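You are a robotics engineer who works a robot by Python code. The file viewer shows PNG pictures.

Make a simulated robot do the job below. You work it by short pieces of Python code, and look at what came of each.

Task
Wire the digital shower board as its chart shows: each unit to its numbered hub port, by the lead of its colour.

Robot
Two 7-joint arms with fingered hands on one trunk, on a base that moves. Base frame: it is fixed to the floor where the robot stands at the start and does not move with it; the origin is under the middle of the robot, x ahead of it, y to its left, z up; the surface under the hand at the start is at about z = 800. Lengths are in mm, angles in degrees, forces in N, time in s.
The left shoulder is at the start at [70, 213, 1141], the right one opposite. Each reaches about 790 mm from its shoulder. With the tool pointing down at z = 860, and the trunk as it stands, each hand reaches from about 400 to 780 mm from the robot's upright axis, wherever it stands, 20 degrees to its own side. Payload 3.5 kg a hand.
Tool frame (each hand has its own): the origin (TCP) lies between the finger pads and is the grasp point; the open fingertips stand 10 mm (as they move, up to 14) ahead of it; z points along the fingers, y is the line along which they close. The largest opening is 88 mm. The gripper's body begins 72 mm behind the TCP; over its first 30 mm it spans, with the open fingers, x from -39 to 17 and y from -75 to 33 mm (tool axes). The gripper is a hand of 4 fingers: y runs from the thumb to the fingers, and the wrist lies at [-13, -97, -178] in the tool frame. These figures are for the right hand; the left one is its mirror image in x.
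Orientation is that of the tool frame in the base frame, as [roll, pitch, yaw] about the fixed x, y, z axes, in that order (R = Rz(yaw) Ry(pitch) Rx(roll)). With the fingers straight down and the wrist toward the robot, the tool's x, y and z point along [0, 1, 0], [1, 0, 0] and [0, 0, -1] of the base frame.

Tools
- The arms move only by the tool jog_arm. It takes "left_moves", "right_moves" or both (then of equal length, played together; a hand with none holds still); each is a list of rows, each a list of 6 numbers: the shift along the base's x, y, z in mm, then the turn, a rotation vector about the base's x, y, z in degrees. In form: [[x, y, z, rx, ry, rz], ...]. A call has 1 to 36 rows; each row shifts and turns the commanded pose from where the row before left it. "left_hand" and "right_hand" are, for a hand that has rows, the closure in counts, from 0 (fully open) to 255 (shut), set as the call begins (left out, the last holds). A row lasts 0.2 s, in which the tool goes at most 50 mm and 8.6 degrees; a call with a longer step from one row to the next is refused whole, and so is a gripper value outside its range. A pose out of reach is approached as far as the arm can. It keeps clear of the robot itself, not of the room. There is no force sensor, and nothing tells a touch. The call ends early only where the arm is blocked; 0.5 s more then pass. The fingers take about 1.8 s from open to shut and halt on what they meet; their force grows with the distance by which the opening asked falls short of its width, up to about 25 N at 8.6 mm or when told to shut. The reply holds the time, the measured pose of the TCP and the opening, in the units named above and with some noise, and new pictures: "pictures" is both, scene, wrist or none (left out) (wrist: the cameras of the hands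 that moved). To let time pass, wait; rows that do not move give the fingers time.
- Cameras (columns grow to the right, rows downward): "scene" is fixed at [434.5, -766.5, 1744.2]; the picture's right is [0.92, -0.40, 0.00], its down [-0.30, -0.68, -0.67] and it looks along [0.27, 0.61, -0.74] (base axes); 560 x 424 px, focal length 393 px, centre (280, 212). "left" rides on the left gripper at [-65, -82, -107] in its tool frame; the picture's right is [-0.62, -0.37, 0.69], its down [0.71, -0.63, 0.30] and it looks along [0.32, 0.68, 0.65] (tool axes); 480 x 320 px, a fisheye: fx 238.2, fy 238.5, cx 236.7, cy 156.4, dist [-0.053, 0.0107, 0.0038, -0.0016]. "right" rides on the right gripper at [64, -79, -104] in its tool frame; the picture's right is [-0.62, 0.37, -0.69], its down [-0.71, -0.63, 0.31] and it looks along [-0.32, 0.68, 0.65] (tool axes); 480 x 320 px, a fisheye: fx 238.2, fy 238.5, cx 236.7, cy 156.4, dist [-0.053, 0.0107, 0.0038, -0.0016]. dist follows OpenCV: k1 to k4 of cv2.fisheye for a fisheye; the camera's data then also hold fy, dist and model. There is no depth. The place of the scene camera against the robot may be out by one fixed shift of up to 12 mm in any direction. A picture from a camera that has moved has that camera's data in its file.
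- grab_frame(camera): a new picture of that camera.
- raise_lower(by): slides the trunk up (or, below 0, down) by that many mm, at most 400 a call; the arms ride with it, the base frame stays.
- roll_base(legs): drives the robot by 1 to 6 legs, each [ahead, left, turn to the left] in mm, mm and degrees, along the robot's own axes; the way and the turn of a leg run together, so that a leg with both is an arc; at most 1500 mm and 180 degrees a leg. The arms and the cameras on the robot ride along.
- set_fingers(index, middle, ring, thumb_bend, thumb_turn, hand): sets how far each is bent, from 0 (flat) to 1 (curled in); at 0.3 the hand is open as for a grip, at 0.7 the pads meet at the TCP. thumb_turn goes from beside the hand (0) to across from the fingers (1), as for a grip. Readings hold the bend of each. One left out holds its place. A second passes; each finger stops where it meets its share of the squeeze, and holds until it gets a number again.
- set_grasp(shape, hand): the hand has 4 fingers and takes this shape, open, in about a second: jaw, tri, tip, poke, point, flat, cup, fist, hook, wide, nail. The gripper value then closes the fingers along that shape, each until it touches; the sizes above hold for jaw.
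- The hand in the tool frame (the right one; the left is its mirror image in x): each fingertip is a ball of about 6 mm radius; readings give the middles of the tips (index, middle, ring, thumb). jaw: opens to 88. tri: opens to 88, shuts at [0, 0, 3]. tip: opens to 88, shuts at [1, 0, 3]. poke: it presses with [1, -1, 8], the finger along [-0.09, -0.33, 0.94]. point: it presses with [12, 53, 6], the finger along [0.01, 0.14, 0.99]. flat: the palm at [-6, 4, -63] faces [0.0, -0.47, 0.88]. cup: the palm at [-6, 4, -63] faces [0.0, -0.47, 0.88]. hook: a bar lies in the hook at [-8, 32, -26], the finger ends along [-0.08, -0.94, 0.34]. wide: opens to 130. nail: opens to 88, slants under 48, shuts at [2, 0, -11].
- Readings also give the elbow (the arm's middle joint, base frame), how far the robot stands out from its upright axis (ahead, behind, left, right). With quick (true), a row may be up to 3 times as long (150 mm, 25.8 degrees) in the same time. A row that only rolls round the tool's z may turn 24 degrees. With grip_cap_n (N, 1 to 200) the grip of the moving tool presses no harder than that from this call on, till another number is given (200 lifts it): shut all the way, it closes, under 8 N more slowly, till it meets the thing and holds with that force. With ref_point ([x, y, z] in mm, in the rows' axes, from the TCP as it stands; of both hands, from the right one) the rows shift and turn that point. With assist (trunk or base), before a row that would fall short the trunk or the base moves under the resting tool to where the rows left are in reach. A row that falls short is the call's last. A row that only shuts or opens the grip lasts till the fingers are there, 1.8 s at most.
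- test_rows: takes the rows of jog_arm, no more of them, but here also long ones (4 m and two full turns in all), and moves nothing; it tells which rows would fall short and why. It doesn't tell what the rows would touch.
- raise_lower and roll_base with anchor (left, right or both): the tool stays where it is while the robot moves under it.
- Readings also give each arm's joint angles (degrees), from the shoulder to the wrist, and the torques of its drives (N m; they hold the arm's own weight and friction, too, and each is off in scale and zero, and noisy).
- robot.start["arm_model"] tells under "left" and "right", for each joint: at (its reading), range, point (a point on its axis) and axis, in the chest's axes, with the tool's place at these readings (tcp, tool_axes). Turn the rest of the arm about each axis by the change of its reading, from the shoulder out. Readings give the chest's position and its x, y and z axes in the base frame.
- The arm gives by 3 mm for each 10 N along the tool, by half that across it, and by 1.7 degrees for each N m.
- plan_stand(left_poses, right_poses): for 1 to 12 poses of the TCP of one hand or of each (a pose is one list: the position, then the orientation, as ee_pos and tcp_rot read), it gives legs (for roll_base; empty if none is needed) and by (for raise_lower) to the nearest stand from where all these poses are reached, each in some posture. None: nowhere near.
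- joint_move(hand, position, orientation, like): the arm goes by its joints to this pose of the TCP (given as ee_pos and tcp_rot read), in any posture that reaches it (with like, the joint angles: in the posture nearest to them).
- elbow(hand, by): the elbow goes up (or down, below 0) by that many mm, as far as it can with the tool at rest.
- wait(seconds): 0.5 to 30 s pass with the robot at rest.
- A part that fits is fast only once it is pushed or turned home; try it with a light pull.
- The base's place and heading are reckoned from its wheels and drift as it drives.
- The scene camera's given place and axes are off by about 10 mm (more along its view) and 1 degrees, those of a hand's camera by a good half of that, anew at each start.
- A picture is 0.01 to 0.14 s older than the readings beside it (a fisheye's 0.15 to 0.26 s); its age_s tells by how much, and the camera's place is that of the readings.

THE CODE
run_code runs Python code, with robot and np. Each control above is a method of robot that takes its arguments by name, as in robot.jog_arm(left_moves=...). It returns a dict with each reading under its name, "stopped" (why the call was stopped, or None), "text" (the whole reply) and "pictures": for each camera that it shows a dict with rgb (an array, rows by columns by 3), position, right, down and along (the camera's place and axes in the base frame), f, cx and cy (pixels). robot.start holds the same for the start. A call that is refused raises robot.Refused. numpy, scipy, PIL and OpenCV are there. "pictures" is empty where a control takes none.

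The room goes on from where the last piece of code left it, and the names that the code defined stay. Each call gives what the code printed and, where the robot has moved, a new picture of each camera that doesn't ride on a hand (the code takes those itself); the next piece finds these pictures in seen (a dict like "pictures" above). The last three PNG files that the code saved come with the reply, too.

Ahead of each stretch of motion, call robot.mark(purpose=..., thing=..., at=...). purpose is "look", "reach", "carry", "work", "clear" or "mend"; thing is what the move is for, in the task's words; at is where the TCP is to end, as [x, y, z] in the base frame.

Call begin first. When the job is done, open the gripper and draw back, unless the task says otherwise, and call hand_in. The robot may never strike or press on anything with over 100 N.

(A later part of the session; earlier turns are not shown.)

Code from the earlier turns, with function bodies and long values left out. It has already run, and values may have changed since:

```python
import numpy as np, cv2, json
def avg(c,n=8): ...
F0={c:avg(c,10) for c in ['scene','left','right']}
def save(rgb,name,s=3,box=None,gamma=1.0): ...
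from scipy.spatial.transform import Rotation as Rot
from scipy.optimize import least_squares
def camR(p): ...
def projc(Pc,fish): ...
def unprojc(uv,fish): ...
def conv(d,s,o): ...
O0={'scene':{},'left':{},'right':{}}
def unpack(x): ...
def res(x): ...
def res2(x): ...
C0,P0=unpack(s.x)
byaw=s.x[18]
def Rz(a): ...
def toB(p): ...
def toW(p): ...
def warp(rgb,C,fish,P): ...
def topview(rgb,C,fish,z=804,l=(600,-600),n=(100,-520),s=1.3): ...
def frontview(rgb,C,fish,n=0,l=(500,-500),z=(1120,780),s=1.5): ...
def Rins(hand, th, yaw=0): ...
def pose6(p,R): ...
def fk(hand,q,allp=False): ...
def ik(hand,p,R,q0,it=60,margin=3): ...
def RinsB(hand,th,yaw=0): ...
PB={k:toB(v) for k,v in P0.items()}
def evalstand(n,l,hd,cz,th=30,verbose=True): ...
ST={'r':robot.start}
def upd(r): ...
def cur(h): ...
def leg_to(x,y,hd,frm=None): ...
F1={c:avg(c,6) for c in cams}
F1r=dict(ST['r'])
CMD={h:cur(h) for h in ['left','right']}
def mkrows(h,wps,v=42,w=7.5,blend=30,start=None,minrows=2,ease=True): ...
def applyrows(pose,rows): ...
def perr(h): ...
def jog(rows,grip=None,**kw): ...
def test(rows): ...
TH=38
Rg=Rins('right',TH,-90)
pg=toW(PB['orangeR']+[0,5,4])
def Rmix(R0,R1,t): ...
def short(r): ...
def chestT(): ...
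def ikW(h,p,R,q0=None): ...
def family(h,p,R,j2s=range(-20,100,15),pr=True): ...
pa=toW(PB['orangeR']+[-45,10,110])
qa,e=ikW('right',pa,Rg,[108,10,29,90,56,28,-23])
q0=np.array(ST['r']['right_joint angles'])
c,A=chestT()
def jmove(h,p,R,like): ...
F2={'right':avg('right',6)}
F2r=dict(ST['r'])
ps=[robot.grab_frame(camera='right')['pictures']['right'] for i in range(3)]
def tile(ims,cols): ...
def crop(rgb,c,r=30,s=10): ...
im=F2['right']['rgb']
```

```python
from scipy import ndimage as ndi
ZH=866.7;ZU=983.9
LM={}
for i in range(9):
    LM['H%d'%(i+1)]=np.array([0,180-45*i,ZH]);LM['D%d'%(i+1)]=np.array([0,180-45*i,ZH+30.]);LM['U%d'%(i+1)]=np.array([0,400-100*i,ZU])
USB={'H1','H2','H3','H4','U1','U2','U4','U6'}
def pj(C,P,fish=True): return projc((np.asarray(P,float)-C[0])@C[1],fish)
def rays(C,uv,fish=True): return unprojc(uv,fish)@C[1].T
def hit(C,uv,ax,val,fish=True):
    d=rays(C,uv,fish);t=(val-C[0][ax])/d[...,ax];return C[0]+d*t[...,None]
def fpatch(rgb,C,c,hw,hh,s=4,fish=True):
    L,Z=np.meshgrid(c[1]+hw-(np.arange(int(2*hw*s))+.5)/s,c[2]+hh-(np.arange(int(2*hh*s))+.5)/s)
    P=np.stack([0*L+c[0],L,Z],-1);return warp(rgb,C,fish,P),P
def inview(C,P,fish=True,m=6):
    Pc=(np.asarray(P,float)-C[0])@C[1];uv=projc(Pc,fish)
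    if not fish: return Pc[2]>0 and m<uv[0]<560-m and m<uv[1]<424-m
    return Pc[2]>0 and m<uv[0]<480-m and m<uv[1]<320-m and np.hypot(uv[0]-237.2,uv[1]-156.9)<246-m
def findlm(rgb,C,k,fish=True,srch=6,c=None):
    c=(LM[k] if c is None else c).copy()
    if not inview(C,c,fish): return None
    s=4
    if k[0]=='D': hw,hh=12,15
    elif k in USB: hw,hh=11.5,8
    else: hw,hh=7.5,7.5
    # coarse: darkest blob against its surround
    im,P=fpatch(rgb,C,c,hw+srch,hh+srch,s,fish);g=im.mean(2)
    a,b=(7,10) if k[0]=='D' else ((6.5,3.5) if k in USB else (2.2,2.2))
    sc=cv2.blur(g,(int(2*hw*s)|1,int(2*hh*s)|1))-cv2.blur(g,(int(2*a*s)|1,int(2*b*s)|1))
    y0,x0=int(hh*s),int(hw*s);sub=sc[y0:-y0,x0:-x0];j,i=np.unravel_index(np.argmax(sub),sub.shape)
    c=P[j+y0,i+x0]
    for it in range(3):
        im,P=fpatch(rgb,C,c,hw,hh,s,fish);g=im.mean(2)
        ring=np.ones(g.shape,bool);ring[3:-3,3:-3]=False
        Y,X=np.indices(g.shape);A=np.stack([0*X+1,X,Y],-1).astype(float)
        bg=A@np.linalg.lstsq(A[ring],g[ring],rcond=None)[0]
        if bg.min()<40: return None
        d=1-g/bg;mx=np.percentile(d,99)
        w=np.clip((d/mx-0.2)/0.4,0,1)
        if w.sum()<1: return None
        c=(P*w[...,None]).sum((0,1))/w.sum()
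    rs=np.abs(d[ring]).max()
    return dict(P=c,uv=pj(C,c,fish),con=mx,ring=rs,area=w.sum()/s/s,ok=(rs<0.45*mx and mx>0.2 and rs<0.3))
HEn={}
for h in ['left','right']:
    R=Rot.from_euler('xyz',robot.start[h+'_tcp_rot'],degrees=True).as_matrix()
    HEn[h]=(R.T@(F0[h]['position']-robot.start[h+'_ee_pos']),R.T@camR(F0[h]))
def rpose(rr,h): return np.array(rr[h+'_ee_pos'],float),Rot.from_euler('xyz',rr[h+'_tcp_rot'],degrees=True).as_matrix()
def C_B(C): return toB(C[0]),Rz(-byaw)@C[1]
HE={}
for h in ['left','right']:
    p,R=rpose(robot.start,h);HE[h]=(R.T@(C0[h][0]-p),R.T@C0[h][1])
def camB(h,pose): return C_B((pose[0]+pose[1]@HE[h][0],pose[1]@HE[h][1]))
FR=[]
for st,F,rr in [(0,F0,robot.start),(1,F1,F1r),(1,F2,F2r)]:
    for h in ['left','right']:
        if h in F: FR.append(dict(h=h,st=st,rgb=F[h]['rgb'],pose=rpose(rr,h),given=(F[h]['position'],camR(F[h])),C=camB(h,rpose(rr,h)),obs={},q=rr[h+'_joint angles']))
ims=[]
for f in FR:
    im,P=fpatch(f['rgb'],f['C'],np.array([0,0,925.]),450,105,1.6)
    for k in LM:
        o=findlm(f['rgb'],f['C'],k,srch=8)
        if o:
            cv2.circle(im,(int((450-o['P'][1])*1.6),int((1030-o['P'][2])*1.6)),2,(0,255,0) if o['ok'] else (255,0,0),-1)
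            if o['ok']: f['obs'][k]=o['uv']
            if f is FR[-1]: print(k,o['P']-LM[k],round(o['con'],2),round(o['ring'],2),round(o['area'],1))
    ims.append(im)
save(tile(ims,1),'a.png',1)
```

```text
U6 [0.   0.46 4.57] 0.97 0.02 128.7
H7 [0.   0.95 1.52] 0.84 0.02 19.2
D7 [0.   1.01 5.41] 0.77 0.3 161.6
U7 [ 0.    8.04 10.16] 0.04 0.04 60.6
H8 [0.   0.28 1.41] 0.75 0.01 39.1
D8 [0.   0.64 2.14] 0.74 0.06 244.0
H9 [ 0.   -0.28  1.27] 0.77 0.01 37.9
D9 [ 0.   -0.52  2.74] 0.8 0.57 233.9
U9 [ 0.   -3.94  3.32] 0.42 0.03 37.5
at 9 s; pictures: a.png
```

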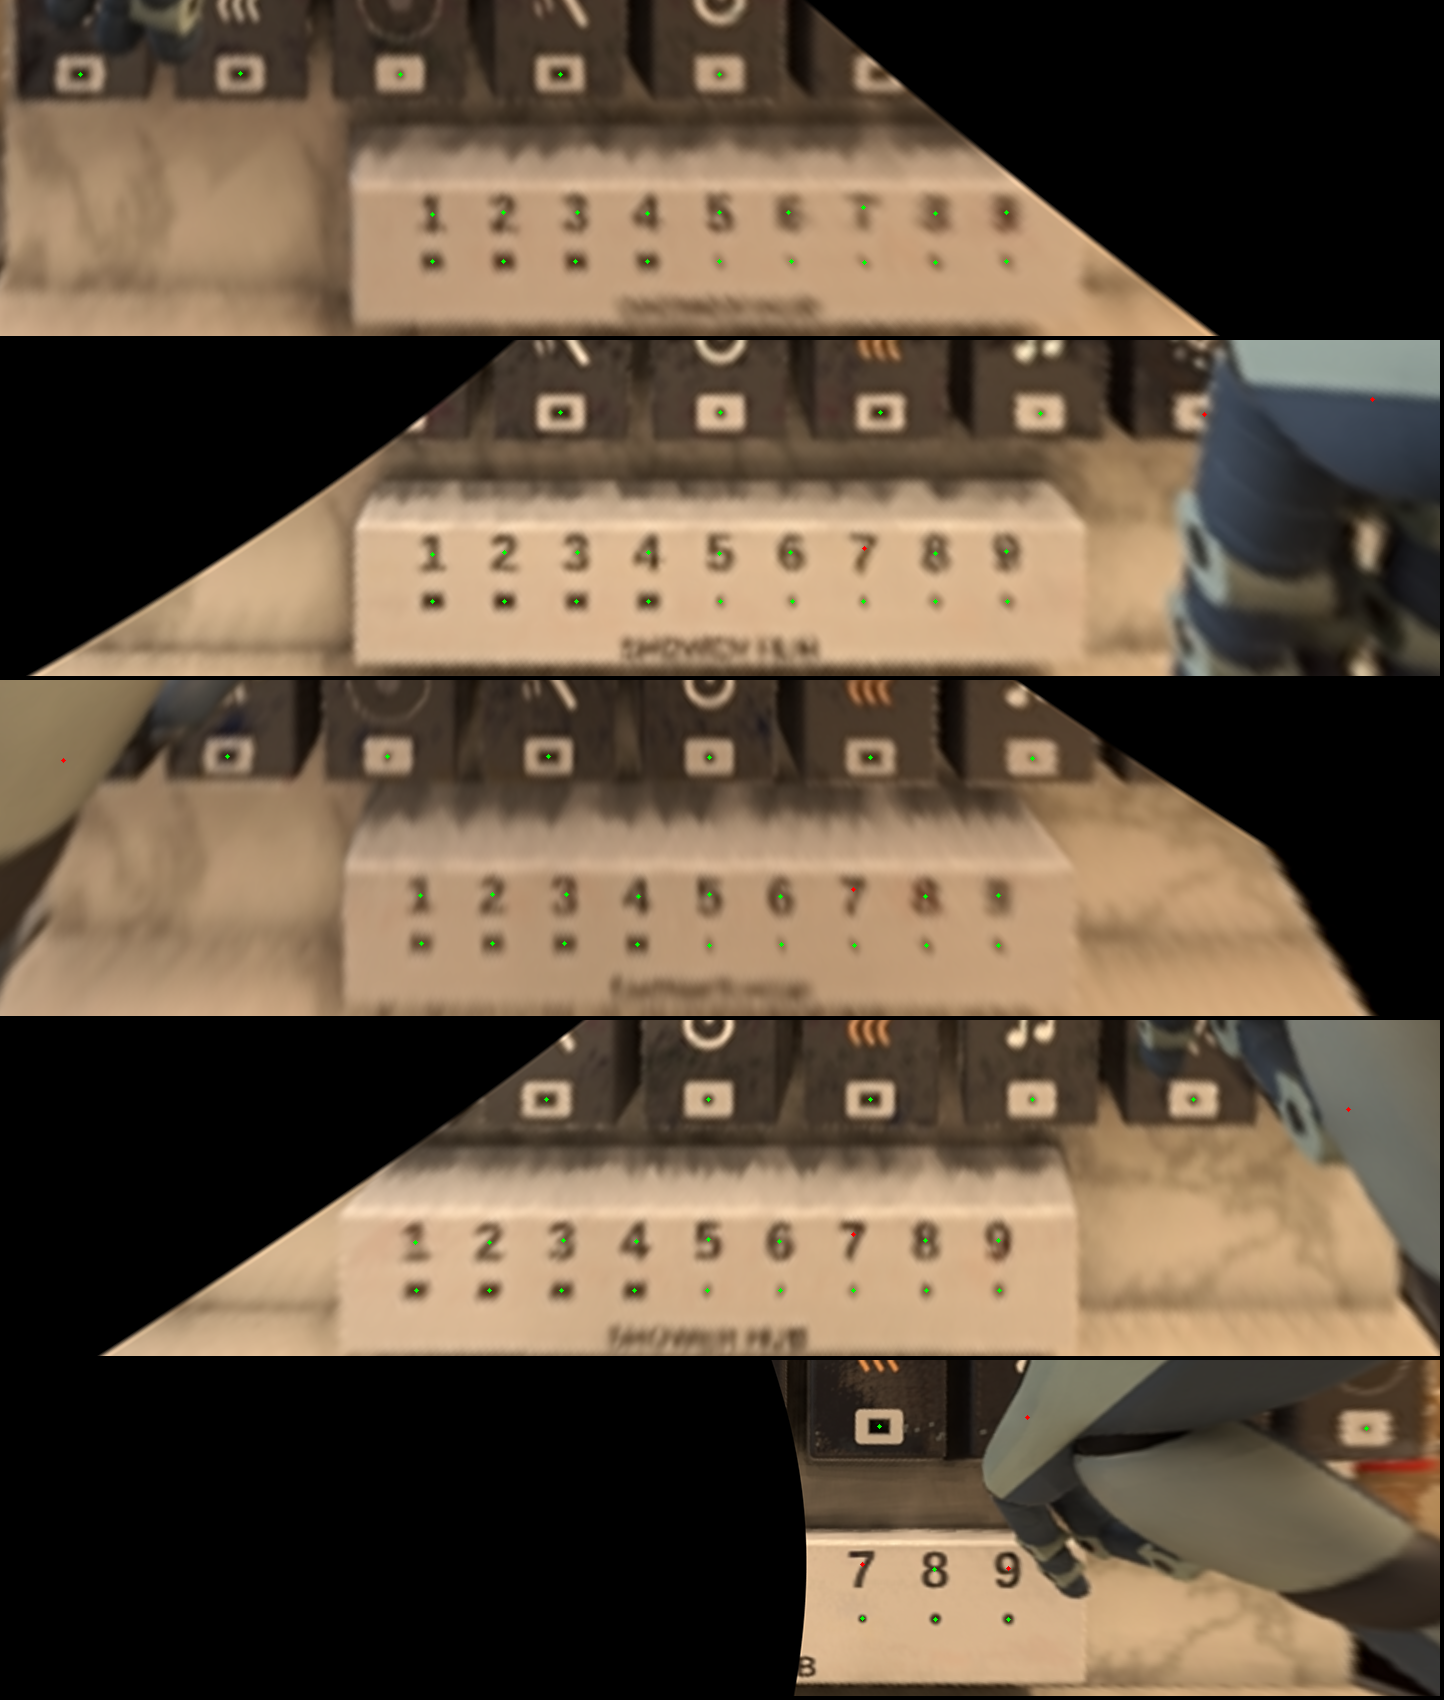

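```python
def rv2R(v): return Rot.from_rotvec(np.radians(v)).as_matrix()
HE0={h:(HEn[h][0].copy(),HEn[h][1].copy()) for h in HEn}
HE0['left']=(np.array([-65,-82,-107.]),HE0['left'][1]);HE0['right']=(np.array([64,-79,-104.]),HE0['right'][1])
STAND={0:np.zeros(3),1:np.zeros(3)}   # correction n,l,yaw about the board origin
def poseB(pose,st):
    s=STAND[st];A=Rz(s[2]);return A@toB(pose[0])+[s[0],s[1],0],A@Rz(-byaw)@pose[1]
def poseW(pB,RB,st):
    s=STAND[st];A=Rz(-s[2]);return toW(A@(np.asarray(pB,float)-[s[0],s[1],0])),Rz(byaw)@A@RB
def camfrom(h,pose,st):
    p,R=poseB(pose,st);return p+R@HE[h][0],R@HE[h][1]
def BA(frames,sp=1.0,sr=0.12,verbose=True):
    global ZH,ZU
    sts=sorted({f['st'] for f in frames});nf=len(frames)
    def un(x):
        he={h:(HE0[h][0]+x[6*i:6*i+3],rv2R(x[6*i+3:6*i+6])@HE0[h][1]) for i,h in enumerate(['left','right'])}
        o=12;S={s:x[o+3*i:o+3*i+3] for i,s in enumerate(sts)};o+=3*len(sts)
        L={}
        for i in range(9):
            L['H%d'%(i+1)]=np.array([0,180-45*i,x[o]]);L['U%d'%(i+1)]=np.array([x[o+2],400-100*i,x[o+1]])
            L['D%d'%(i+1)]=np.array([0,180-45*i+x[o+3+2*i],x[o]+30+x[o+4+2*i]])
        o+=21;Cs=[]
        for i,f in enumerate(frames):
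            s=S[f['st']];A=Rz(s[2]);d=x[o+6*i:o+6*i+6]
            p=A@toB(f['pose'][0])+[s[0],s[1],0]+d[:3];R=rv2R(d[3:])@A@Rz(-byaw)@f['pose'][1]
            Cs.append((p+R@he[f['h']][0],R@he[f['h']][1]))
        return he,S,L,Cs,o
    def rs(x):
        he,S,L,Cs,o=un(x);r=[]
        for f,C in zip(frames,Cs):
            ks=list(f['obs'])
            if ks: r.append(((pj(C,np.array([L[k] for k in ks]))-np.array([f['obs'][k] for k in ks]))/np.array([0.3 if k[0]=='D' else 0.15 for k in ks])[:,None]).ravel())
        r.append(x[:12]/np.tile([3.5,3.5,3.5,.4,.4,.4],2));r.append(x[o-18:o]/3);r.append(x[12:12+3*len(sts)]/50)
        r.append(x[o:]/np.tile([sp,sp,sp,sr,sr,sr],nf))
        return np.concatenate(r)
    x0=np.zeros(12+3*len(sts)+21+6*nf);o=12+3*len(sts);x0[o]=ZH;x0[o+1]=ZU
    for i,s_ in enumerate(sts): x0[12+3*i:15+3*i]=STAND[s_]
    s=least_squares(rs,x0,loss='soft_l1',f_scale=2,x_scale='jac');he,S,L,Cs,o2=un(s.x)
    HE.update(he);STAND.update({k:v.copy() for k,v in S.items()});LM.update(L);ZH,ZU=s.x[o],s.x[o+1]
    sd=np.sqrt(np.diag(np.linalg.pinv(s.jac.T@s.jac)))
    for f,C in zip(frames,Cs): f['C']=C
    if verbose:
        print('HE',s.x[:12].reshape(2,6),'sd',sd[:12].reshape(2,6),sep='\n');print('stands',S,'ZH,ZU,nU',s.x[o:o+3],sd[o:o+3])
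        for i,(f,C) in enumerate(zip(frames,Cs)):
            e=[np.linalg.norm(pj(C,L[k])-f['obs'][k]) for k in f['obs']]
            print(i,f['h'],len(e),'rms',np.sqrt(np.mean(np.square(e))).round(2) if e else None,'d',s.x[o2+6*i:o2+6*i+6])
def detect(f,srch=5):
    f['obs']={}
    for k in LM:
        o=findlm(f['rgb'],f['C'],k,srch=srch)
        if o and o['ok']: f['obs'][k]=o['uv']
BA(FR,verbose=False)
for f in FR: detect(f,3)
BA(FR)
print({k:LM[k] for k in LM if k[0]=='D'})
```

```text
HE
[[ -4.12   7.62  -0.41  -0.09   0.07  -0.46]
 [  8.6   -7.63 -12.75   0.18   0.15   0.14]]
sd
[[2.16 4.49 2.06 0.18 0.1  0.27]
 [2.15 4.48 2.03 0.16 0.08 0.27]]
stands {0: array([-0.55, -0.88,  0.17]), 1: array([ 2.15, -7.55,  0.23])} ZH,ZU,nU [870.34 988.64  -0.68] [2.04 2.02 0.37]
0 left 23 rms 0.12 d [ 0.65  0.    0.06  0.   -0.05  0.02]
1 right 21 rms 0.09 d [-0.65 -0.   -0.13  0.05  0.03  0.04]
2 left 23 rms 0.1 d [-0.18 -0.43 -0.03 -0.    0.05  0.03]
3 right 22 rms 0.11 d [-0.26 -0.28  0.61  0.01 -0.06 -0.02]
4 right 7 rms 0.07 d [ 0.45  0.75 -0.51 -0.04  0.   -0.05]
{'D1': array([  0.  , 180.21, 900.11]), 'D2': array([  0.  , 135.12, 900.78]), 'D3': array([  0.  ,  89.21, 901.21]), 'D4': array([  0.  ,  44.6 , 900.57]), 'D5': array([  0.  ,   0.21, 901.19]), 'D6': array([  0.  , -44.14, 900.56]), 'D7': array([  0.  , -89.96, 903.59]), 'D8': array([   0.  , -134.68,  900.67]), 'D9': array([   0.  , -179.75,  901.32])}
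at 9 s; pictures: none, as the robot has not moved
```

```python
def circ3(C,c,r,n=40):
    d=c-C[0];d/=np.linalg.norm(d);a=np.cross(d,[0.3,0.5,0.8]);a/=np.linalg.norm(a);b=np.cross(d,a);t=np.linspace(0,2*np.pi,n)
    return pj(C,c+r*(np.outer(np.cos(t),a)+np.outer(np.sin(t),b)))
def cropov(rgb,c,r,s,polys=(),gamma=1.0,pts=()):
    im=np.ascontiguousarray(255*(np.clip(crop(rgb,c,r,s),0,255)/255)**gamma).astype(np.uint8);o=np.array([int(c[0])-r,int(c[1])-r])
    for pl,col in polys: cv2.polylines(im,[np.round(((np.array(pl)-o)*s-.5)*16).astype(np.int32)],False,col,1,cv2.LINE_AA,4)
    for p,col in pts: cv2.circle(im,tuple(int(v) for v in np.round(((np.array(p)-o)*s-.5)*16)),24,col,-1,cv2.LINE_AA,4)
    return im
ims=[]
for f,rr in zip(FR,[robot.start,robot.start,F1r,F1r,F2r]):
    if f is FR[3]: continue
    h=f['h'];T=np.array(rr[h+'_fingertips'])
    for i in (0,3):
        c=pj(HE[h],T[i]);print(h,i,T[i],c)
        ims.append(cropov(f['rgb'],c,20,9,[(circ3(HE[h],T[i],6),(0,255,0))],0.6))
save(tile(ims,4),'a.png',1)
```

```text
left 0 [-4.9 48.5  1.8] [225.32 158.55]
left 3 [ -0.2 -49.8   0.8] [281.36 283.12]
right 0 [ 4.7 48.8  1.8] [250.89 155.31]
right 3 [  0.3 -50.3   1.2] [198.68 267.49]
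left 0 [ 0.2 47.7  2.6] [222.34 164.4 ]
left 3 [ -0.2 -49.8   0.8] [281.36 283.12]
right 0 [-0.3 49.3  2.1] [254.52 159.41]
right 3 [  0.3 -50.3   1.2] [198.68 267.49]
at 9 s; pictures: a.png
```

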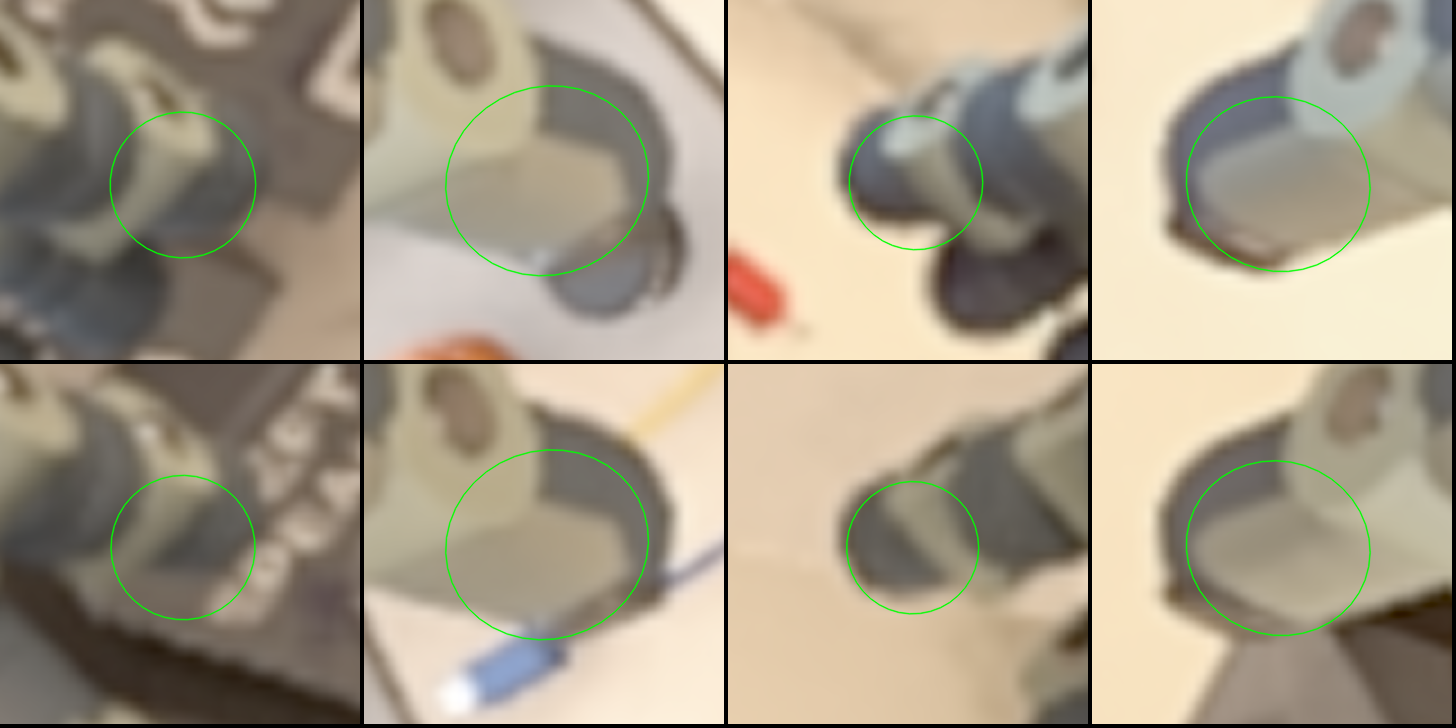

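```python
from scipy.spatial import ConvexHull
SG=np.array([[a,b,c] for a in(-1,1) for b in(-1,1) for c in(-1,1)],float)
_s=np.array([[1,0,0],[0,1,0],[0,0,1],[1,1,0],[1,0,1],[0,1,1],[1,1,1],[2.4,1,0],[1,2.4,0],[2.4,0,1],[1,0,2.4],[0,2.4,1],[0,1,2.4],[2,1,1],[1,2,1],[1,1,2]],float);_s/=np.linalg.norm(_s,axis=1,keepdims=True)
def rbox(c,hs,r): return (np.array(c)+SG[:,None,:]*((np.array(hs)-r)+r*_s)[None]).reshape(-1,3)
_t=np.linspace(0,2*np.pi,24,endpoint=False)
def ringp(x,r): return np.stack([0*_t+x,r*np.cos(_t),r*np.sin(_t)],-1)
DIM={'usb':dict(L=29,W=16,T=10,r=1.3,sl=12,sw=12,st=6,cl=12,c0=4.3,c1=2.8),
     'jack':dict(L=29,W=16,T=10,r=1.3,sl=13,sw=3.5,cl=12,c0=4.3,c1=2.8),
     'barrel':dict(L=29,W=16,T=10,r=1.3,sl=10,sw=5.5,cl=12,c0=4.3,c1=2.8)}
KIND=dict(blue='usb',orange='usb',green='usb',yellow='usb',red='jack',pink='jack',purple='jack',black='barrel',grey='barrel')
def parts(D):
    body=rbox([-D['L']/2,0,0],[D['L']/2,D['W']/2,D['T']/2],D['r'])
    if 'st' in D: tip=rbox([D['sl']/2-.5,0,0],[D['sl']/2+.5,D['sw']/2,D['st']/2],0.4)
    else: tip=np.vstack([ringp(-1,D['sw']/2),ringp(D['sl']-.6,D['sw']/2),ringp(D['sl'],D['sw']/2-.6)])
    cone=np.vstack([ringp(-D['L']+.5,D['c0']),ringp(-D['L']-D['cl'],D['c1'])])
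    return [body,tip,cone]
def hulls(C,pose,D,fish=True,which=(0,1,2)):
    out=[]
    for i,v in enumerate(parts(D)):
        if i not in which: out.append(None);continue
        uv=pj(C,pose[0]+v@pose[1].T,fish);out.append(uv[ConvexHull(uv).vertices])
    return out
def sdist(H,e):
    d=np.roll(H,-1,0)-H;ln=np.linalg.norm(d,axis=1);k=ln>1e-6;n=np.stack([d[k,1],-d[k,0]],1)/ln[k,None]
    return (e@n.T-(H[k]*n).sum(1)).max(1)
def samp(rgb,P):
    return np.stack([ndi.map_coordinates(rgb[...,c],[P[...,1]-.5,P[...,0]-.5],order=1,mode='nearest') for c in range(3)],-1)
def edges(rgb,C,pose,D,rng=3,mask=None,use=(0,1),fish=True,step=0.8):
    Hs=hulls(C,pose,D,fish);out=[]
    for i in use:
        H=Hs[i];Hc=np.vstack([H,H[:1]]);S=np.r_[0,np.cumsum(np.linalg.norm(np.diff(Hc,axis=0),axis=1))]
        ss=np.arange(0,S[-1],step);f=lambda s:np.stack([np.interp(s%S[-1],S,Hc[:,j]) for j in(0,1)],1)
        P=f(ss);T=f(ss+.6)-f(ss-.6);T/=np.linalg.norm(T,axis=1,keepdims=True);N=np.stack([T[:,1],-T[:,0]],1)
        k=np.ones(len(P),bool)
        if i==0: k&=(sdist(Hs[2],P)>1.5)
        if i==1: k&=(sdist(Hs[0],P)>1.5)
        if i==0: k&=(sdist(Hs[1],P+N)>0.3)|(sdist(Hs[1],P+N)<-1.0)
        if mask is not None: k&=(ndi.map_coordinates(mask.astype(float),[P[:,1]-.5,P[:,0]-.5],order=1,mode='nearest')<0.3)
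        P,N=P[k],N[k]
        if len(P)==0: out.append((i,np.zeros((0,2))));continue
        t=np.arange(-rng-.75,rng+.76,.25);pr=samp(rgb,P[:,None]+t[None,:,None]*N[:,None])
        g=pr[:,6:]-pr[:,:-6];t=t[3:-3]
        if i==0:
            cin=np.median(samp(rgb,P-N*min(2.5,1+rng/2)),0);dirn=pr[:,-3:].mean(1)-cin;dirn/=np.linalg.norm(dirn,axis=1,keepdims=True)+1e-6
            m=np.maximum((g*dirn[:,None]).sum(-1),0)
        else: m=np.linalg.norm(g,axis=-1)
        mm=m*np.exp(-.5*(t/(rng*.9))**2);j=np.clip(mm.argmax(1),0,len(t)-1);ii=np.arange(len(P))
        ok=(j>0)&(j<len(t)-1)&(m[ii,j]>14)
        w=np.maximum(m-0.6*m[ii,j][:,None],0)*(np.abs(t[None]-t[j][:,None])<1.3);tt=(w*t).sum(1)/(w.sum(1)+1e-9)
        out.append((i,(P+tt[:,None]*N)[ok]))
    return out
def eres(C,pose,D,E,fish=True):
    Hs=hulls(C,pose,D,fish,[i for i,e in E]);return np.concatenate([sdist(Hs[i],e) for i,e in E]+[np.zeros(0)])
def showfit(rgb,C,pose,D,E=(),r=30,s=8,fish=True,gamma=1,extra=(),c=None):
    Hs=hulls(C,pose,D,fish)
    if c is None: c=pj(C,pose[0]+pose[1]@[-10,0,0],fish)
    return cropov(rgb,c,r,s,[(np.vstack([H,H[:1]]),(0,255,255)) for H in Hs]+list(extra),gamma,[(p,(255,0,255)) for i,e in E for p in e[::2]])
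ZT=801.
def flat(x,D,zt=None): return np.array([x[0],x[1],(ZT if zt is None else zt)+D['T']/2]),Rz(x[2])
f=FR[4];f['rgb']=F2['right']['rgb'];C=f['C']
PL={}
for k,uv in dict(blueR=(44,168),yellowR=(86,136),orangeR=(150,143),redR=(163.5,215.5)).items():
    # triangulate with the first views
    A=[];b=[]
    for Cc,u in [(FR[0]['C'],O0['left'][k]),(FR[1]['C'],O0['right'][k]),(C,np.array(uv,float))]:
        d=rays(Cc,u);M=(np.eye(3)-np.outer(d,d))/np.linalg.norm(PB[k]-Cc[0]);A.append(M);b.append(M@Cc[0])
    P=np.linalg.lstsq(np.vstack(A),np.concatenate(b),rcond=None)[0];print(k,P);PL[k]=np.array([P[0],P[1]-14.5,-90,P[2]])
ZT=np.mean([v[3] for v in PL.values()])-5;print(ZT)
save(tile([showfit(f['rgb'],C,flat(PL[k],DIM[KIND[k[:-1]]]),DIM[KIND[k[:-1]]],r=40,s=8) for k in PL],2),'a.png',1)
```

```text
blueR [-156.77 -118.67  804.28]
yellowR [-115.69 -122.21  807.36]
orangeR [ -52.62 -178.25  802.53]
redR [ -76.7  -270.83  803.25]
799.3539188044438
at 9 s; pictures: a.png
```

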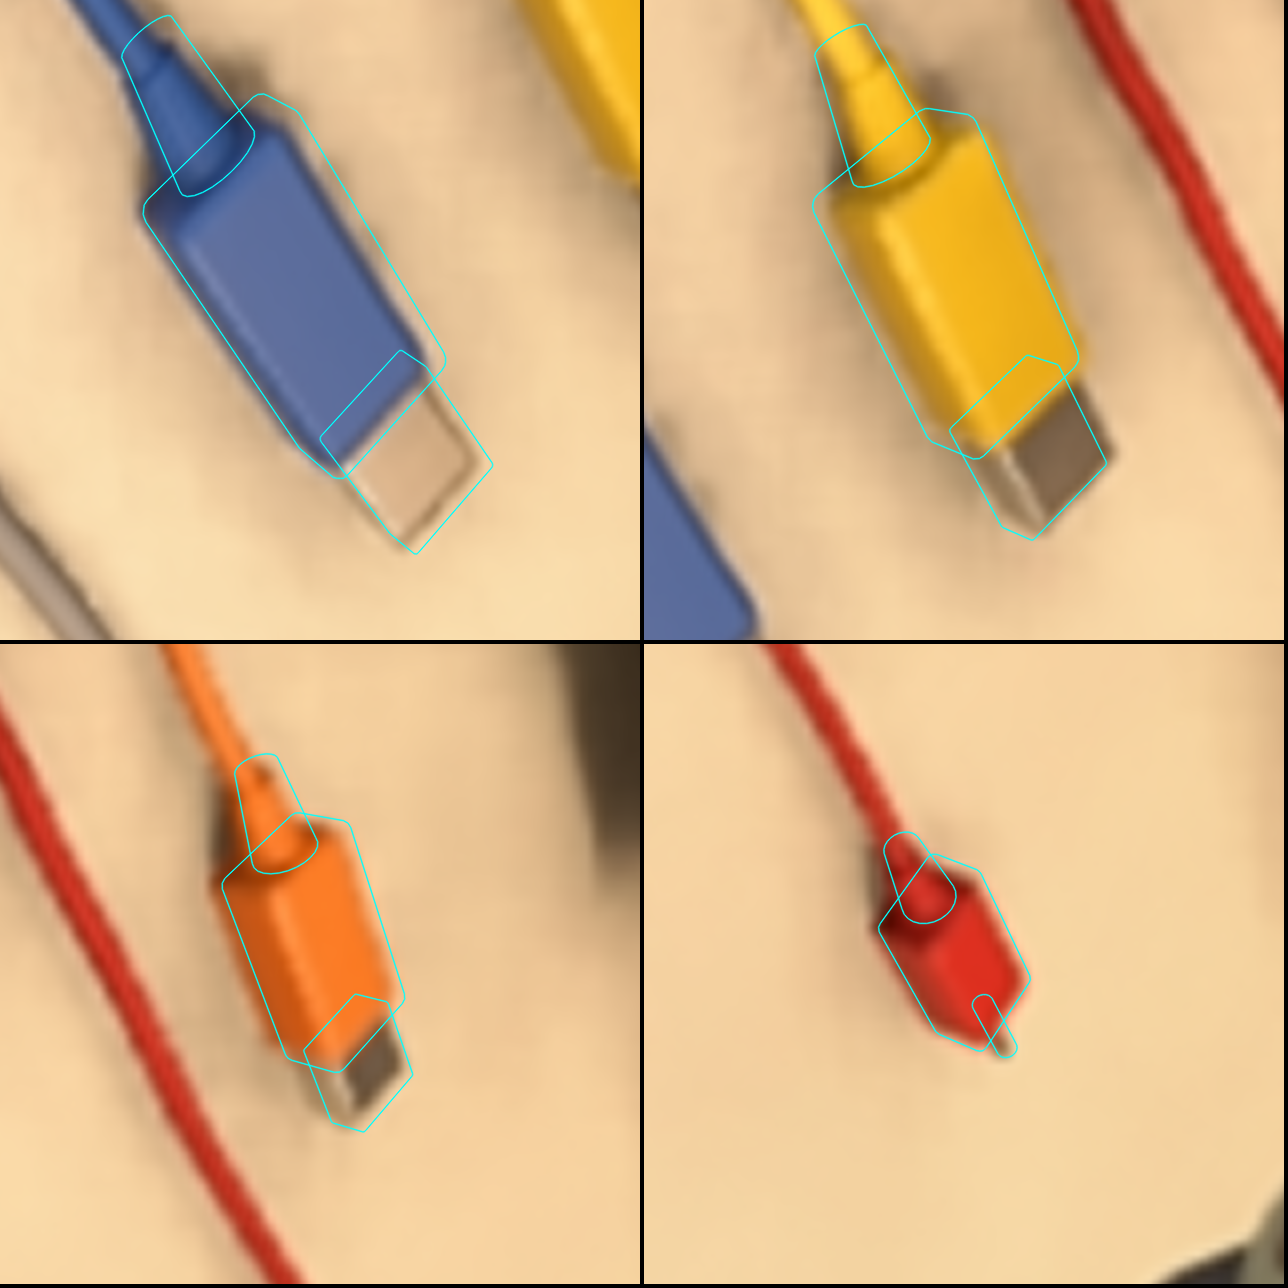

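```python
import inspect
TIPOBS=[]
for h,T,d in [('right',[4.7,48.8,1.8],(-.6,-1.4)),('right',[0.3,-50.3,1.2],(-1.0,-1.0)),('left',[-4.9,48.5,1.8],(.3,-1.4)),('left',[-.2,-49.8,.8],(1.0,-1.0))]:
    TIPOBS.append((h,np.array(T),pj(HE[h],T)+d))
def BA(frames,sp=1.0,sr=0.12,verbose=True):
    global ZH,ZU
    sts=sorted({f['st'] for f in frames});nf=len(frames)
    PBs=np.array([toB(f['pose'][0]) for f in frames]);RBs=np.array([Rz(-byaw)@f['pose'][1] for f in frames])
    names=[a+str(i+1) for a in 'HUD' for i in range(9)];fi=[];li=[];uv=[];sg=[]
    for i,f in enumerate(frames):
        for k,v in f['obs'].items(): fi.append(i);li.append(names.index(k));uv.append(v);sg.append(0.3 if k[0]=='D' else 0.15)
    fi,li,uv,sg=map(np.array,(fi,li,uv,sg));si=np.array([sts.index(f['st']) for f in frames]);hi=np.array([f['h']=='right' for f in frames]).astype(int)
    def un(x):
        he={h:(HE0[h][0]+x[6*i:6*i+3],rv2R(x[6*i+3:6*i+6])@HE0[h][1]) for i,h in enumerate(['left','right'])}
        o=12;S=x[o:o+3*len(sts)].reshape(-1,3);o+=3*len(sts);a=np.arange(9);z=np.zeros(9)
        L=np.vstack([np.stack([z,180-45*a,z+x[o]],1),np.stack([z+x[o+2],400-100*a,z+x[o+1]],1),np.stack([z,180-45*a+x[o+3:o+21:2],x[o]+30+x[o+4:o+21:2]],1)])
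        o+=21;d=x[o:].reshape(-1,6);A=Rot.from_euler('z',S[si,2:3],degrees=True).as_matrix()
        p=np.einsum('fij,fj->fi',A,PBs)+S[si]*[1,1,0]+d[:,:3];R=Rot.from_rotvec(np.radians(d[:,3:])).as_matrix()@A@RBs
        ht=np.array([he['left'][0],he['right'][0]])[hi];hR=np.array([he['left'][1],he['right'][1]])[hi]
        return he,S,L,(p+np.einsum('fij,fj->fi',R,ht),R@hR),o
    def rs(x):
        he,S,L,(cp,cR),o=un(x)
        r=[((projc(np.einsum('oi,oij->oj',L[li]-cp[fi],cR[fi]),True)-uv)/sg[:,None]).ravel()]
        r+=[(pj(he[h],T)-u)/1.0 for h,T,u in TIPOBS]
        r+=[x[:12]/np.tile([6,6,6,.4,.4,.4],2),x[o-18:o]/3,x[12:12+3*len(sts)]/50,x[o:]/np.tile([sp,sp,sp,sr,sr,sr],nf)]
        return np.concatenate(r)
    x0=np.zeros(12+3*len(sts)+21+6*nf);o=12+3*len(sts);x0[o]=ZH;x0[o+1]=ZU
    for i,h in enumerate(['left','right']): x0[6*i:6*i+3]=HE[h][0]-HE0[h][0]
    for i,s_ in enumerate(sts): x0[12+3*i:15+3*i]=STAND[s_]
    s=least_squares(rs,x0,loss='soft_l1',f_scale=2,x_scale='jac');he,S,L,(cp,cR),o2=un(s.x)
    HE.update(he);STAND.update({k:S[i].copy() for i,k in enumerate(sts)});LM.update({k:L[i].copy() for i,k in enumerate(names)});ZH,ZU=s.x[o],s.x[o+1]
    sd=np.sqrt(np.diag(np.linalg.pinv(s.jac.T@s.jac)))
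    for i,f in enumerate(frames): f['C']=(cp[i],cR[i]);f['d']=s.x[o2+6*i:o2+6*i+6]
    if verbose:
        print('HE',s.x[:12].reshape(2,6),'sd',sd[:12].reshape(2,6),sep='\n');print('stands',STAND,'ZH,ZU,nU',s.x[o:o+3],sd[o:o+3])
        for i,f in list(enumerate(frames))[-(verbose if verbose is not True else 99):]:
            e=[np.linalg.norm(pj(f['C'],LM[k])-f['obs'][k]) for k in f['obs']]
            print(i,f['h'],len(e),'rms',np.sqrt(np.mean(np.square(e))).round(2) if e else None,'d',f['d'])
BA(FR)
def fitflat(views,PL,keys,kind,dk,iters=(3,2,1.5),fitz=True):
    global ZT
    D=DIM[kind];D0=dict(D)
    for rng in iters:
        Es=[(f,k,edges(f['rgb'],f['C'],flat(PL[k],D),D,rng,f.get('mask'),use=(0,1) if near else (0,)),near) for f,ks,near in views for k in ks]
        def rs(x):
            Dx=dict(D);Dx.update(zip(dk,x[1:1+len(dk)]));X=x[1+len(dk):].reshape(-1,3)
            return np.concatenate([eres(f['C'],flat(X[keys.index(k)],Dx,x[0]),Dx,E)*(1 if near else .6)/.25 for f,k,E,near in Es]+[(x[1:1+len(dk)]-[D0[a] for a in dk])/1.,[(x[0]-ZT)/(5 if fitz else .01)]])
        x0=np.r_[ZT,[D[a] for a in dk],np.concatenate([PL[k][:3] for k in keys])]
        s=least_squares(rs,x0,loss='cauchy',f_scale=1.5,diff_step=None,max_nfev=25)
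        ZT=s.x[0];D.update(zip(dk,s.x[1:1+len(dk)]))
        for i,k in enumerate(keys): PL[k]=s.x[1+len(dk)+3*i:4+len(dk)+3*i].copy()
    print('ZT',ZT,{a:round(float(D[a]),2) for a in D},{k:PL[k] for k in keys});return Es
ks=['blueR','yellowR','orangeR']
Es=fitflat([(FR[4],ks,True),(FR[3],ks,False),(FR[2],ks,False),(FR[1],ks,False),(FR[0],ks,False)],PL,ks,'usb',['L','W','T','r','sl','sw','st'])
D=DIM['usb']
save(tile([showfit(f['rgb'],f['C'],flat(PL[k],D),D,E,r=36 if near else 12,s=6 if near else 18) for f,k,E,near in Es[:9]],3),'a.png',1)
```

```text
HE
[[ -3.66   7.22  -0.94  -0.04   0.06  -0.46]
 [  8.2   -8.27 -13.52   0.22   0.16   0.12]]
sd
[[0.74 0.68 0.91 0.17 0.1  0.19]
 [0.74 0.66 0.91 0.15 0.08 0.18]]
stands {0: array([ 0.24, -1.14,  0.16]), 1: array([ 2.97, -7.63,  0.22])} ZH,ZU,nU [870.85 989.13  -0.58] [0.93 0.94 0.35]
0 left 23 rms 0.12 d [ 0.54 -0.19  0.21 -0.   -0.05  0.01]
1 right 21 rms 0.09 d [-0.54  0.19 -0.12  0.06  0.02  0.04]
2 left 23 rms 0.1 d [-0.24 -0.71  0.09 -0.    0.04  0.03]
3 right 22 rms 0.11 d [-0.15  0.04  0.51  0.01 -0.06 -0.02]
4 right 7 rms 0.07 d [ 0.4   0.66 -0.71 -0.05  0.01 -0.04]
ZT 798.5996931867973 {'L': 27.87, 'W': 14.76, 'T': 13.05, 'r': 2.3, 'sl': 11.76, 'sw': 12.36, 'st': 6.99, 'cl': 12.0, 'c0': 4.3, 'c1': 2.8} {'blueR': array([-157.85, -131.8 ,  -89.84]), 'yellowR': array([-114.69, -136.95,  -89.73]), 'orangeR': array([ -54.66, -190.22,  -89.85])}
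at 9 s; pictures: a.png
```

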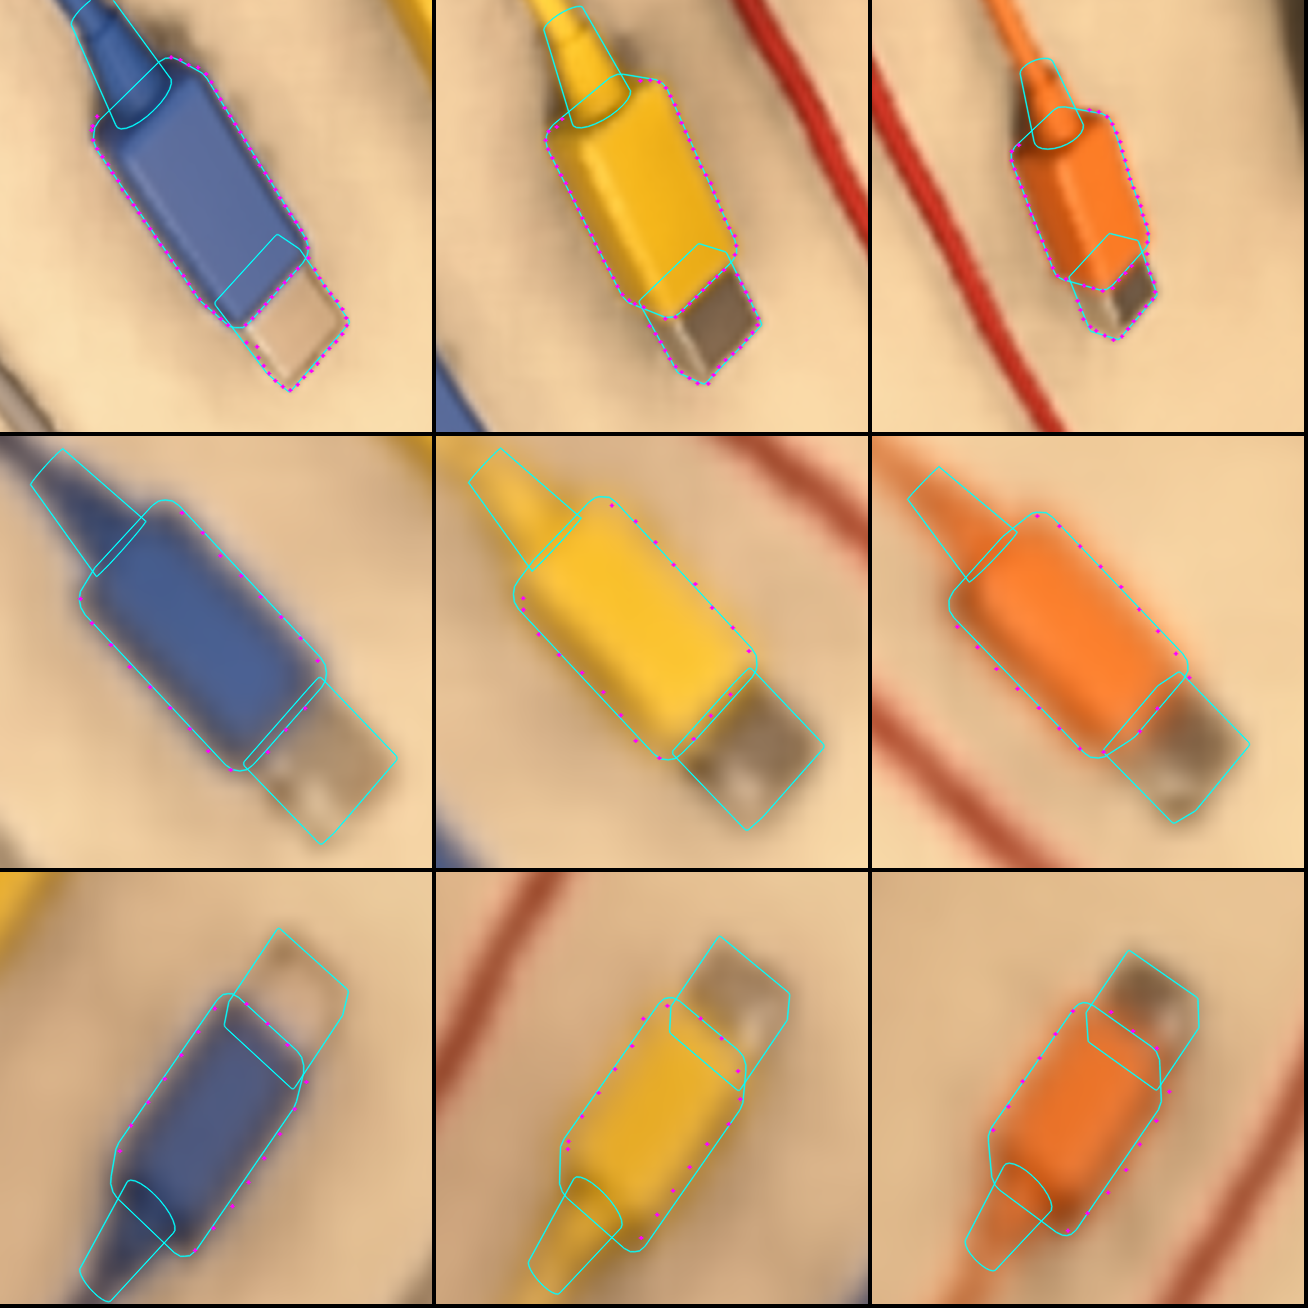

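```python
SID=1
def snap(h,n=8,det=True,add=True):
    p=avg(h,n);rr=ST['r'];pose=rpose(rr,h)
    f=dict(h=h,st=SID,rgb=p['rgb'].astype(np.float32),pose=pose,given=(p['position'],camR(p)),C=camfrom(h,pose,SID),obs={},q=rr[h+'_joint angles'],tips=np.array(rr[h+'_fingertips']),cmd=CMD[h],t=rr['t'])
    if det:
        detect(f,5)
        if add: FR.append(f)
    return f
def Rtool(h,Rp,th=TH):
    # tool axes for a plug with axes Rp (x to the tip, z up)
    return Rp@RinsB(h,th,0)
PINCH=np.array([0,0,3.]);GX=-18.5
def graspB(h,pose,dz=0.8):
    R=Rtool(h,pose[1]);return pose[0]+pose[1]@[GX,0,dz]-R@PINCH,R
gB=graspB('right',flat(PL['orangeR'],DIM['usb']));gW=poseW(*gB,SID)
robot.mark(purpose='reach',thing='orange lead, right plug',at=[float(v) for v in gW[0]])
w1=poseW(gB[0]+[-22,0,55],gB[1],SID);w2=poseW(gB[0]+[0,0,22],gB[1],SID)
rows=mkrows('right',[w1,w2],v=22,blend=15);print(len(rows));test({'right':rows})
r=jog({'right':rows},{'right':170});print(r['right_fingertips'],r['right_bend'])
f=snap('right');BA(FR,verbose=2);print(list(f['obs']))
save(f['rgb'],'a.png',3)
```

```text
6
every row is in reach
right fingertips at the last pose, as now bent (base frame): [[819.0, -347.0, 829.0], [764.0, -339.0, 866.0], [762.0, -346.0, 880.0], [722.0, -368.0, 830.0]]
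t 10.3 right err [ 0.04 -0.12 -1.19  0.05  0.25 -0.05] open 28.9 q [108.7, 9.1, 29.2, 90.5, 57.9, 26.2, -20.1] chest z 1139.9
[[0.0, 19.6, 3.1], [-7.5, -2.4, -40.1], [-21.2, -6.3, -47.9], [-0.2, -22.0, 1.5]] [0.57, 0.93, 0.95, 0.57, 1.0]
HE
[[ -3.64   7.26  -0.92  -0.03   0.06  -0.46]
 [  8.21  -8.25 -13.58   0.23   0.16   0.12]]
sd
[[0.73 0.67 0.89 0.16 0.1  0.18]
 [0.71 0.66 0.85 0.14 0.08 0.18]]
stands {0: array([ 0.33, -1.11,  0.17]), 1: array([ 3.03, -7.57,  0.23])} ZH,ZU,nU [870.74 989.03  -0.55] [0.82 0.84 0.34]
4 right 7 rms 0.07 d [ 0.34  0.6  -0.82 -0.05  0.01 -0.04]
5 right 1 rms 0.0 d [ 0.05  0.1   0.23  0.   -0.    0.  ]
['H7']
at 10 s; pictures: scene, a.png
```

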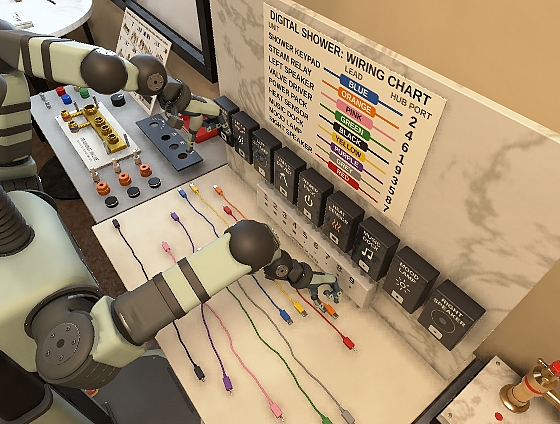

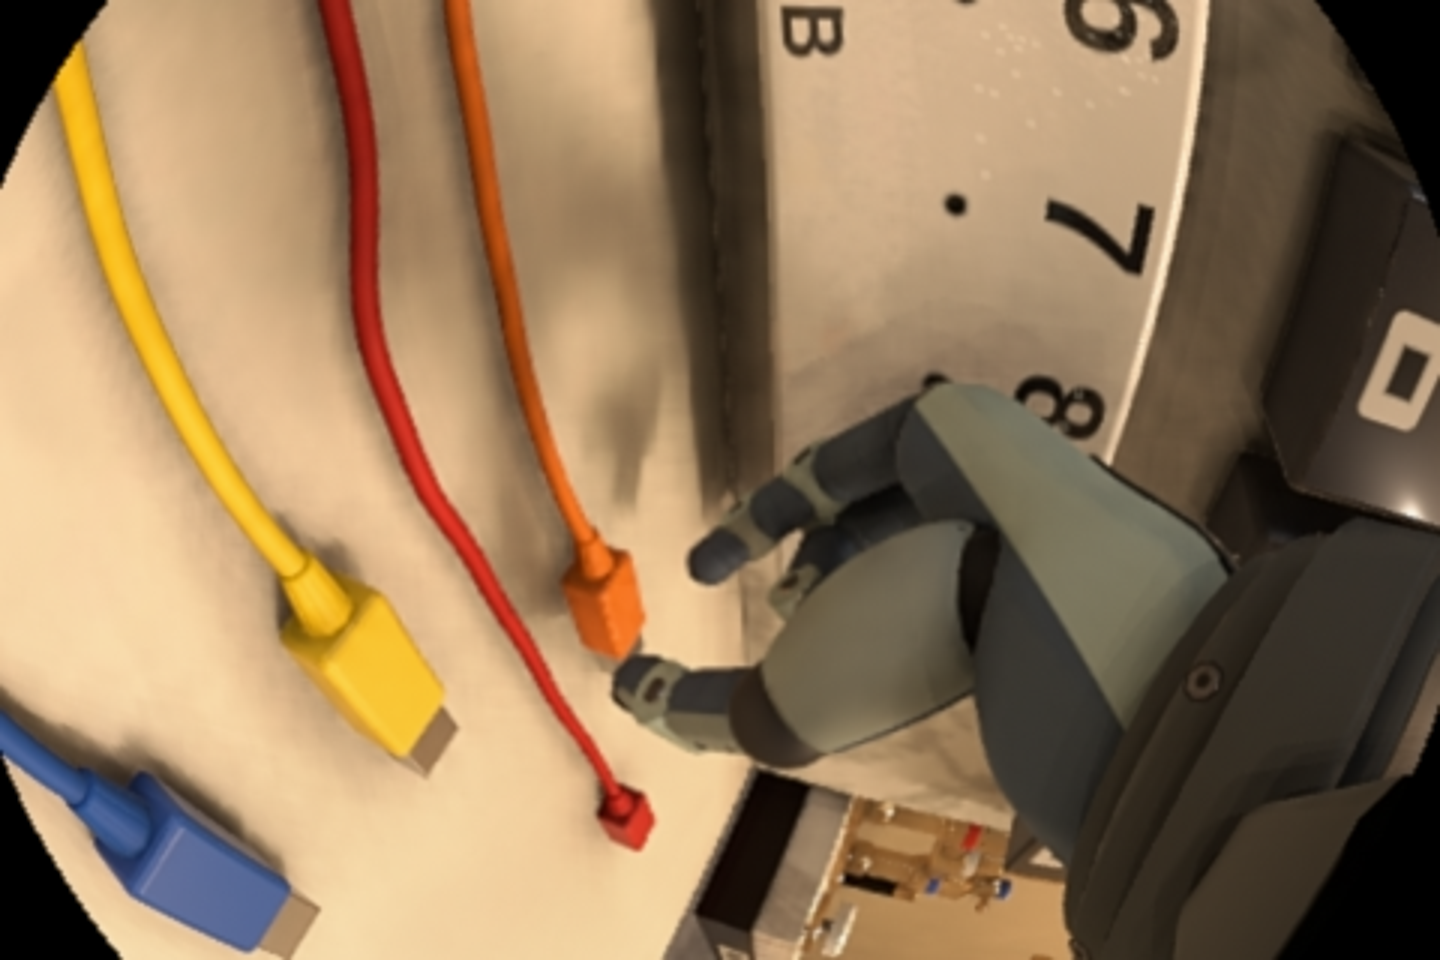

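```python
f=FR[5]
def polymask(pts):
    m=np.zeros((320,480),np.uint8);cv2.fillPoly(m,[np.round(np.array(pts)).astype(np.int32)],1);return m>0
f['mask']=polymask([(200,232),(204,219),(213,214),(250,218),(250,255),(215,250)])
Es=fitflat([(FR[5],ks,True),(FR[4],ks,True),(FR[3],ks,False),(FR[2],ks,False),(FR[1],ks,False),(FR[0],ks,False)],PL,ks,'usb',['L','W','T','r','sl','sw','st'])
ims=[showfit(f['rgb'],f['C'],flat(PL[k],D),D,E,r=45,s=5) for f,k,E,near in Es[:3]]
def heldpose(h,th=TH,gx=None,dz=0.8):
    Rt=RinsB(h,th,0).T
    return np.array([0,-1.2,2.5])-Rt@[GX if gx is None else gx,0,dz],Rt
f=FR[5]
for th in (30,38,46):
    ims.append(showfit(f['rgb'],HE['right'],heldpose('right',th),D,r=45,s=5,extra=[(circ3(HE['right'],np.array([0,y,z]),6.3),(0,255,0)) for y,z in((-14.7,1.5),(12.3,3.1),(-22,1.5),(19.6,3.1))]))
save(tile(ims,3),'a.png',1)
```

```text
ZT 799.0047469939162 {'L': 27.79, 'W': 15.69, 'T': 11.58, 'r': 2.28, 'sl': 12.38, 'sw': 12.16, 'st': 4.63, 'cl': 12.0, 'c0': 4.3, 'c1': 2.8} {'blueR': array([-157.64, -131.81,  -87.53]), 'yellowR': array([-115.32, -137.26,  -89.16]), 'orangeR': array([ -54.33, -190.91,  -88.17])}
at 10 s; pictures: a.png
```

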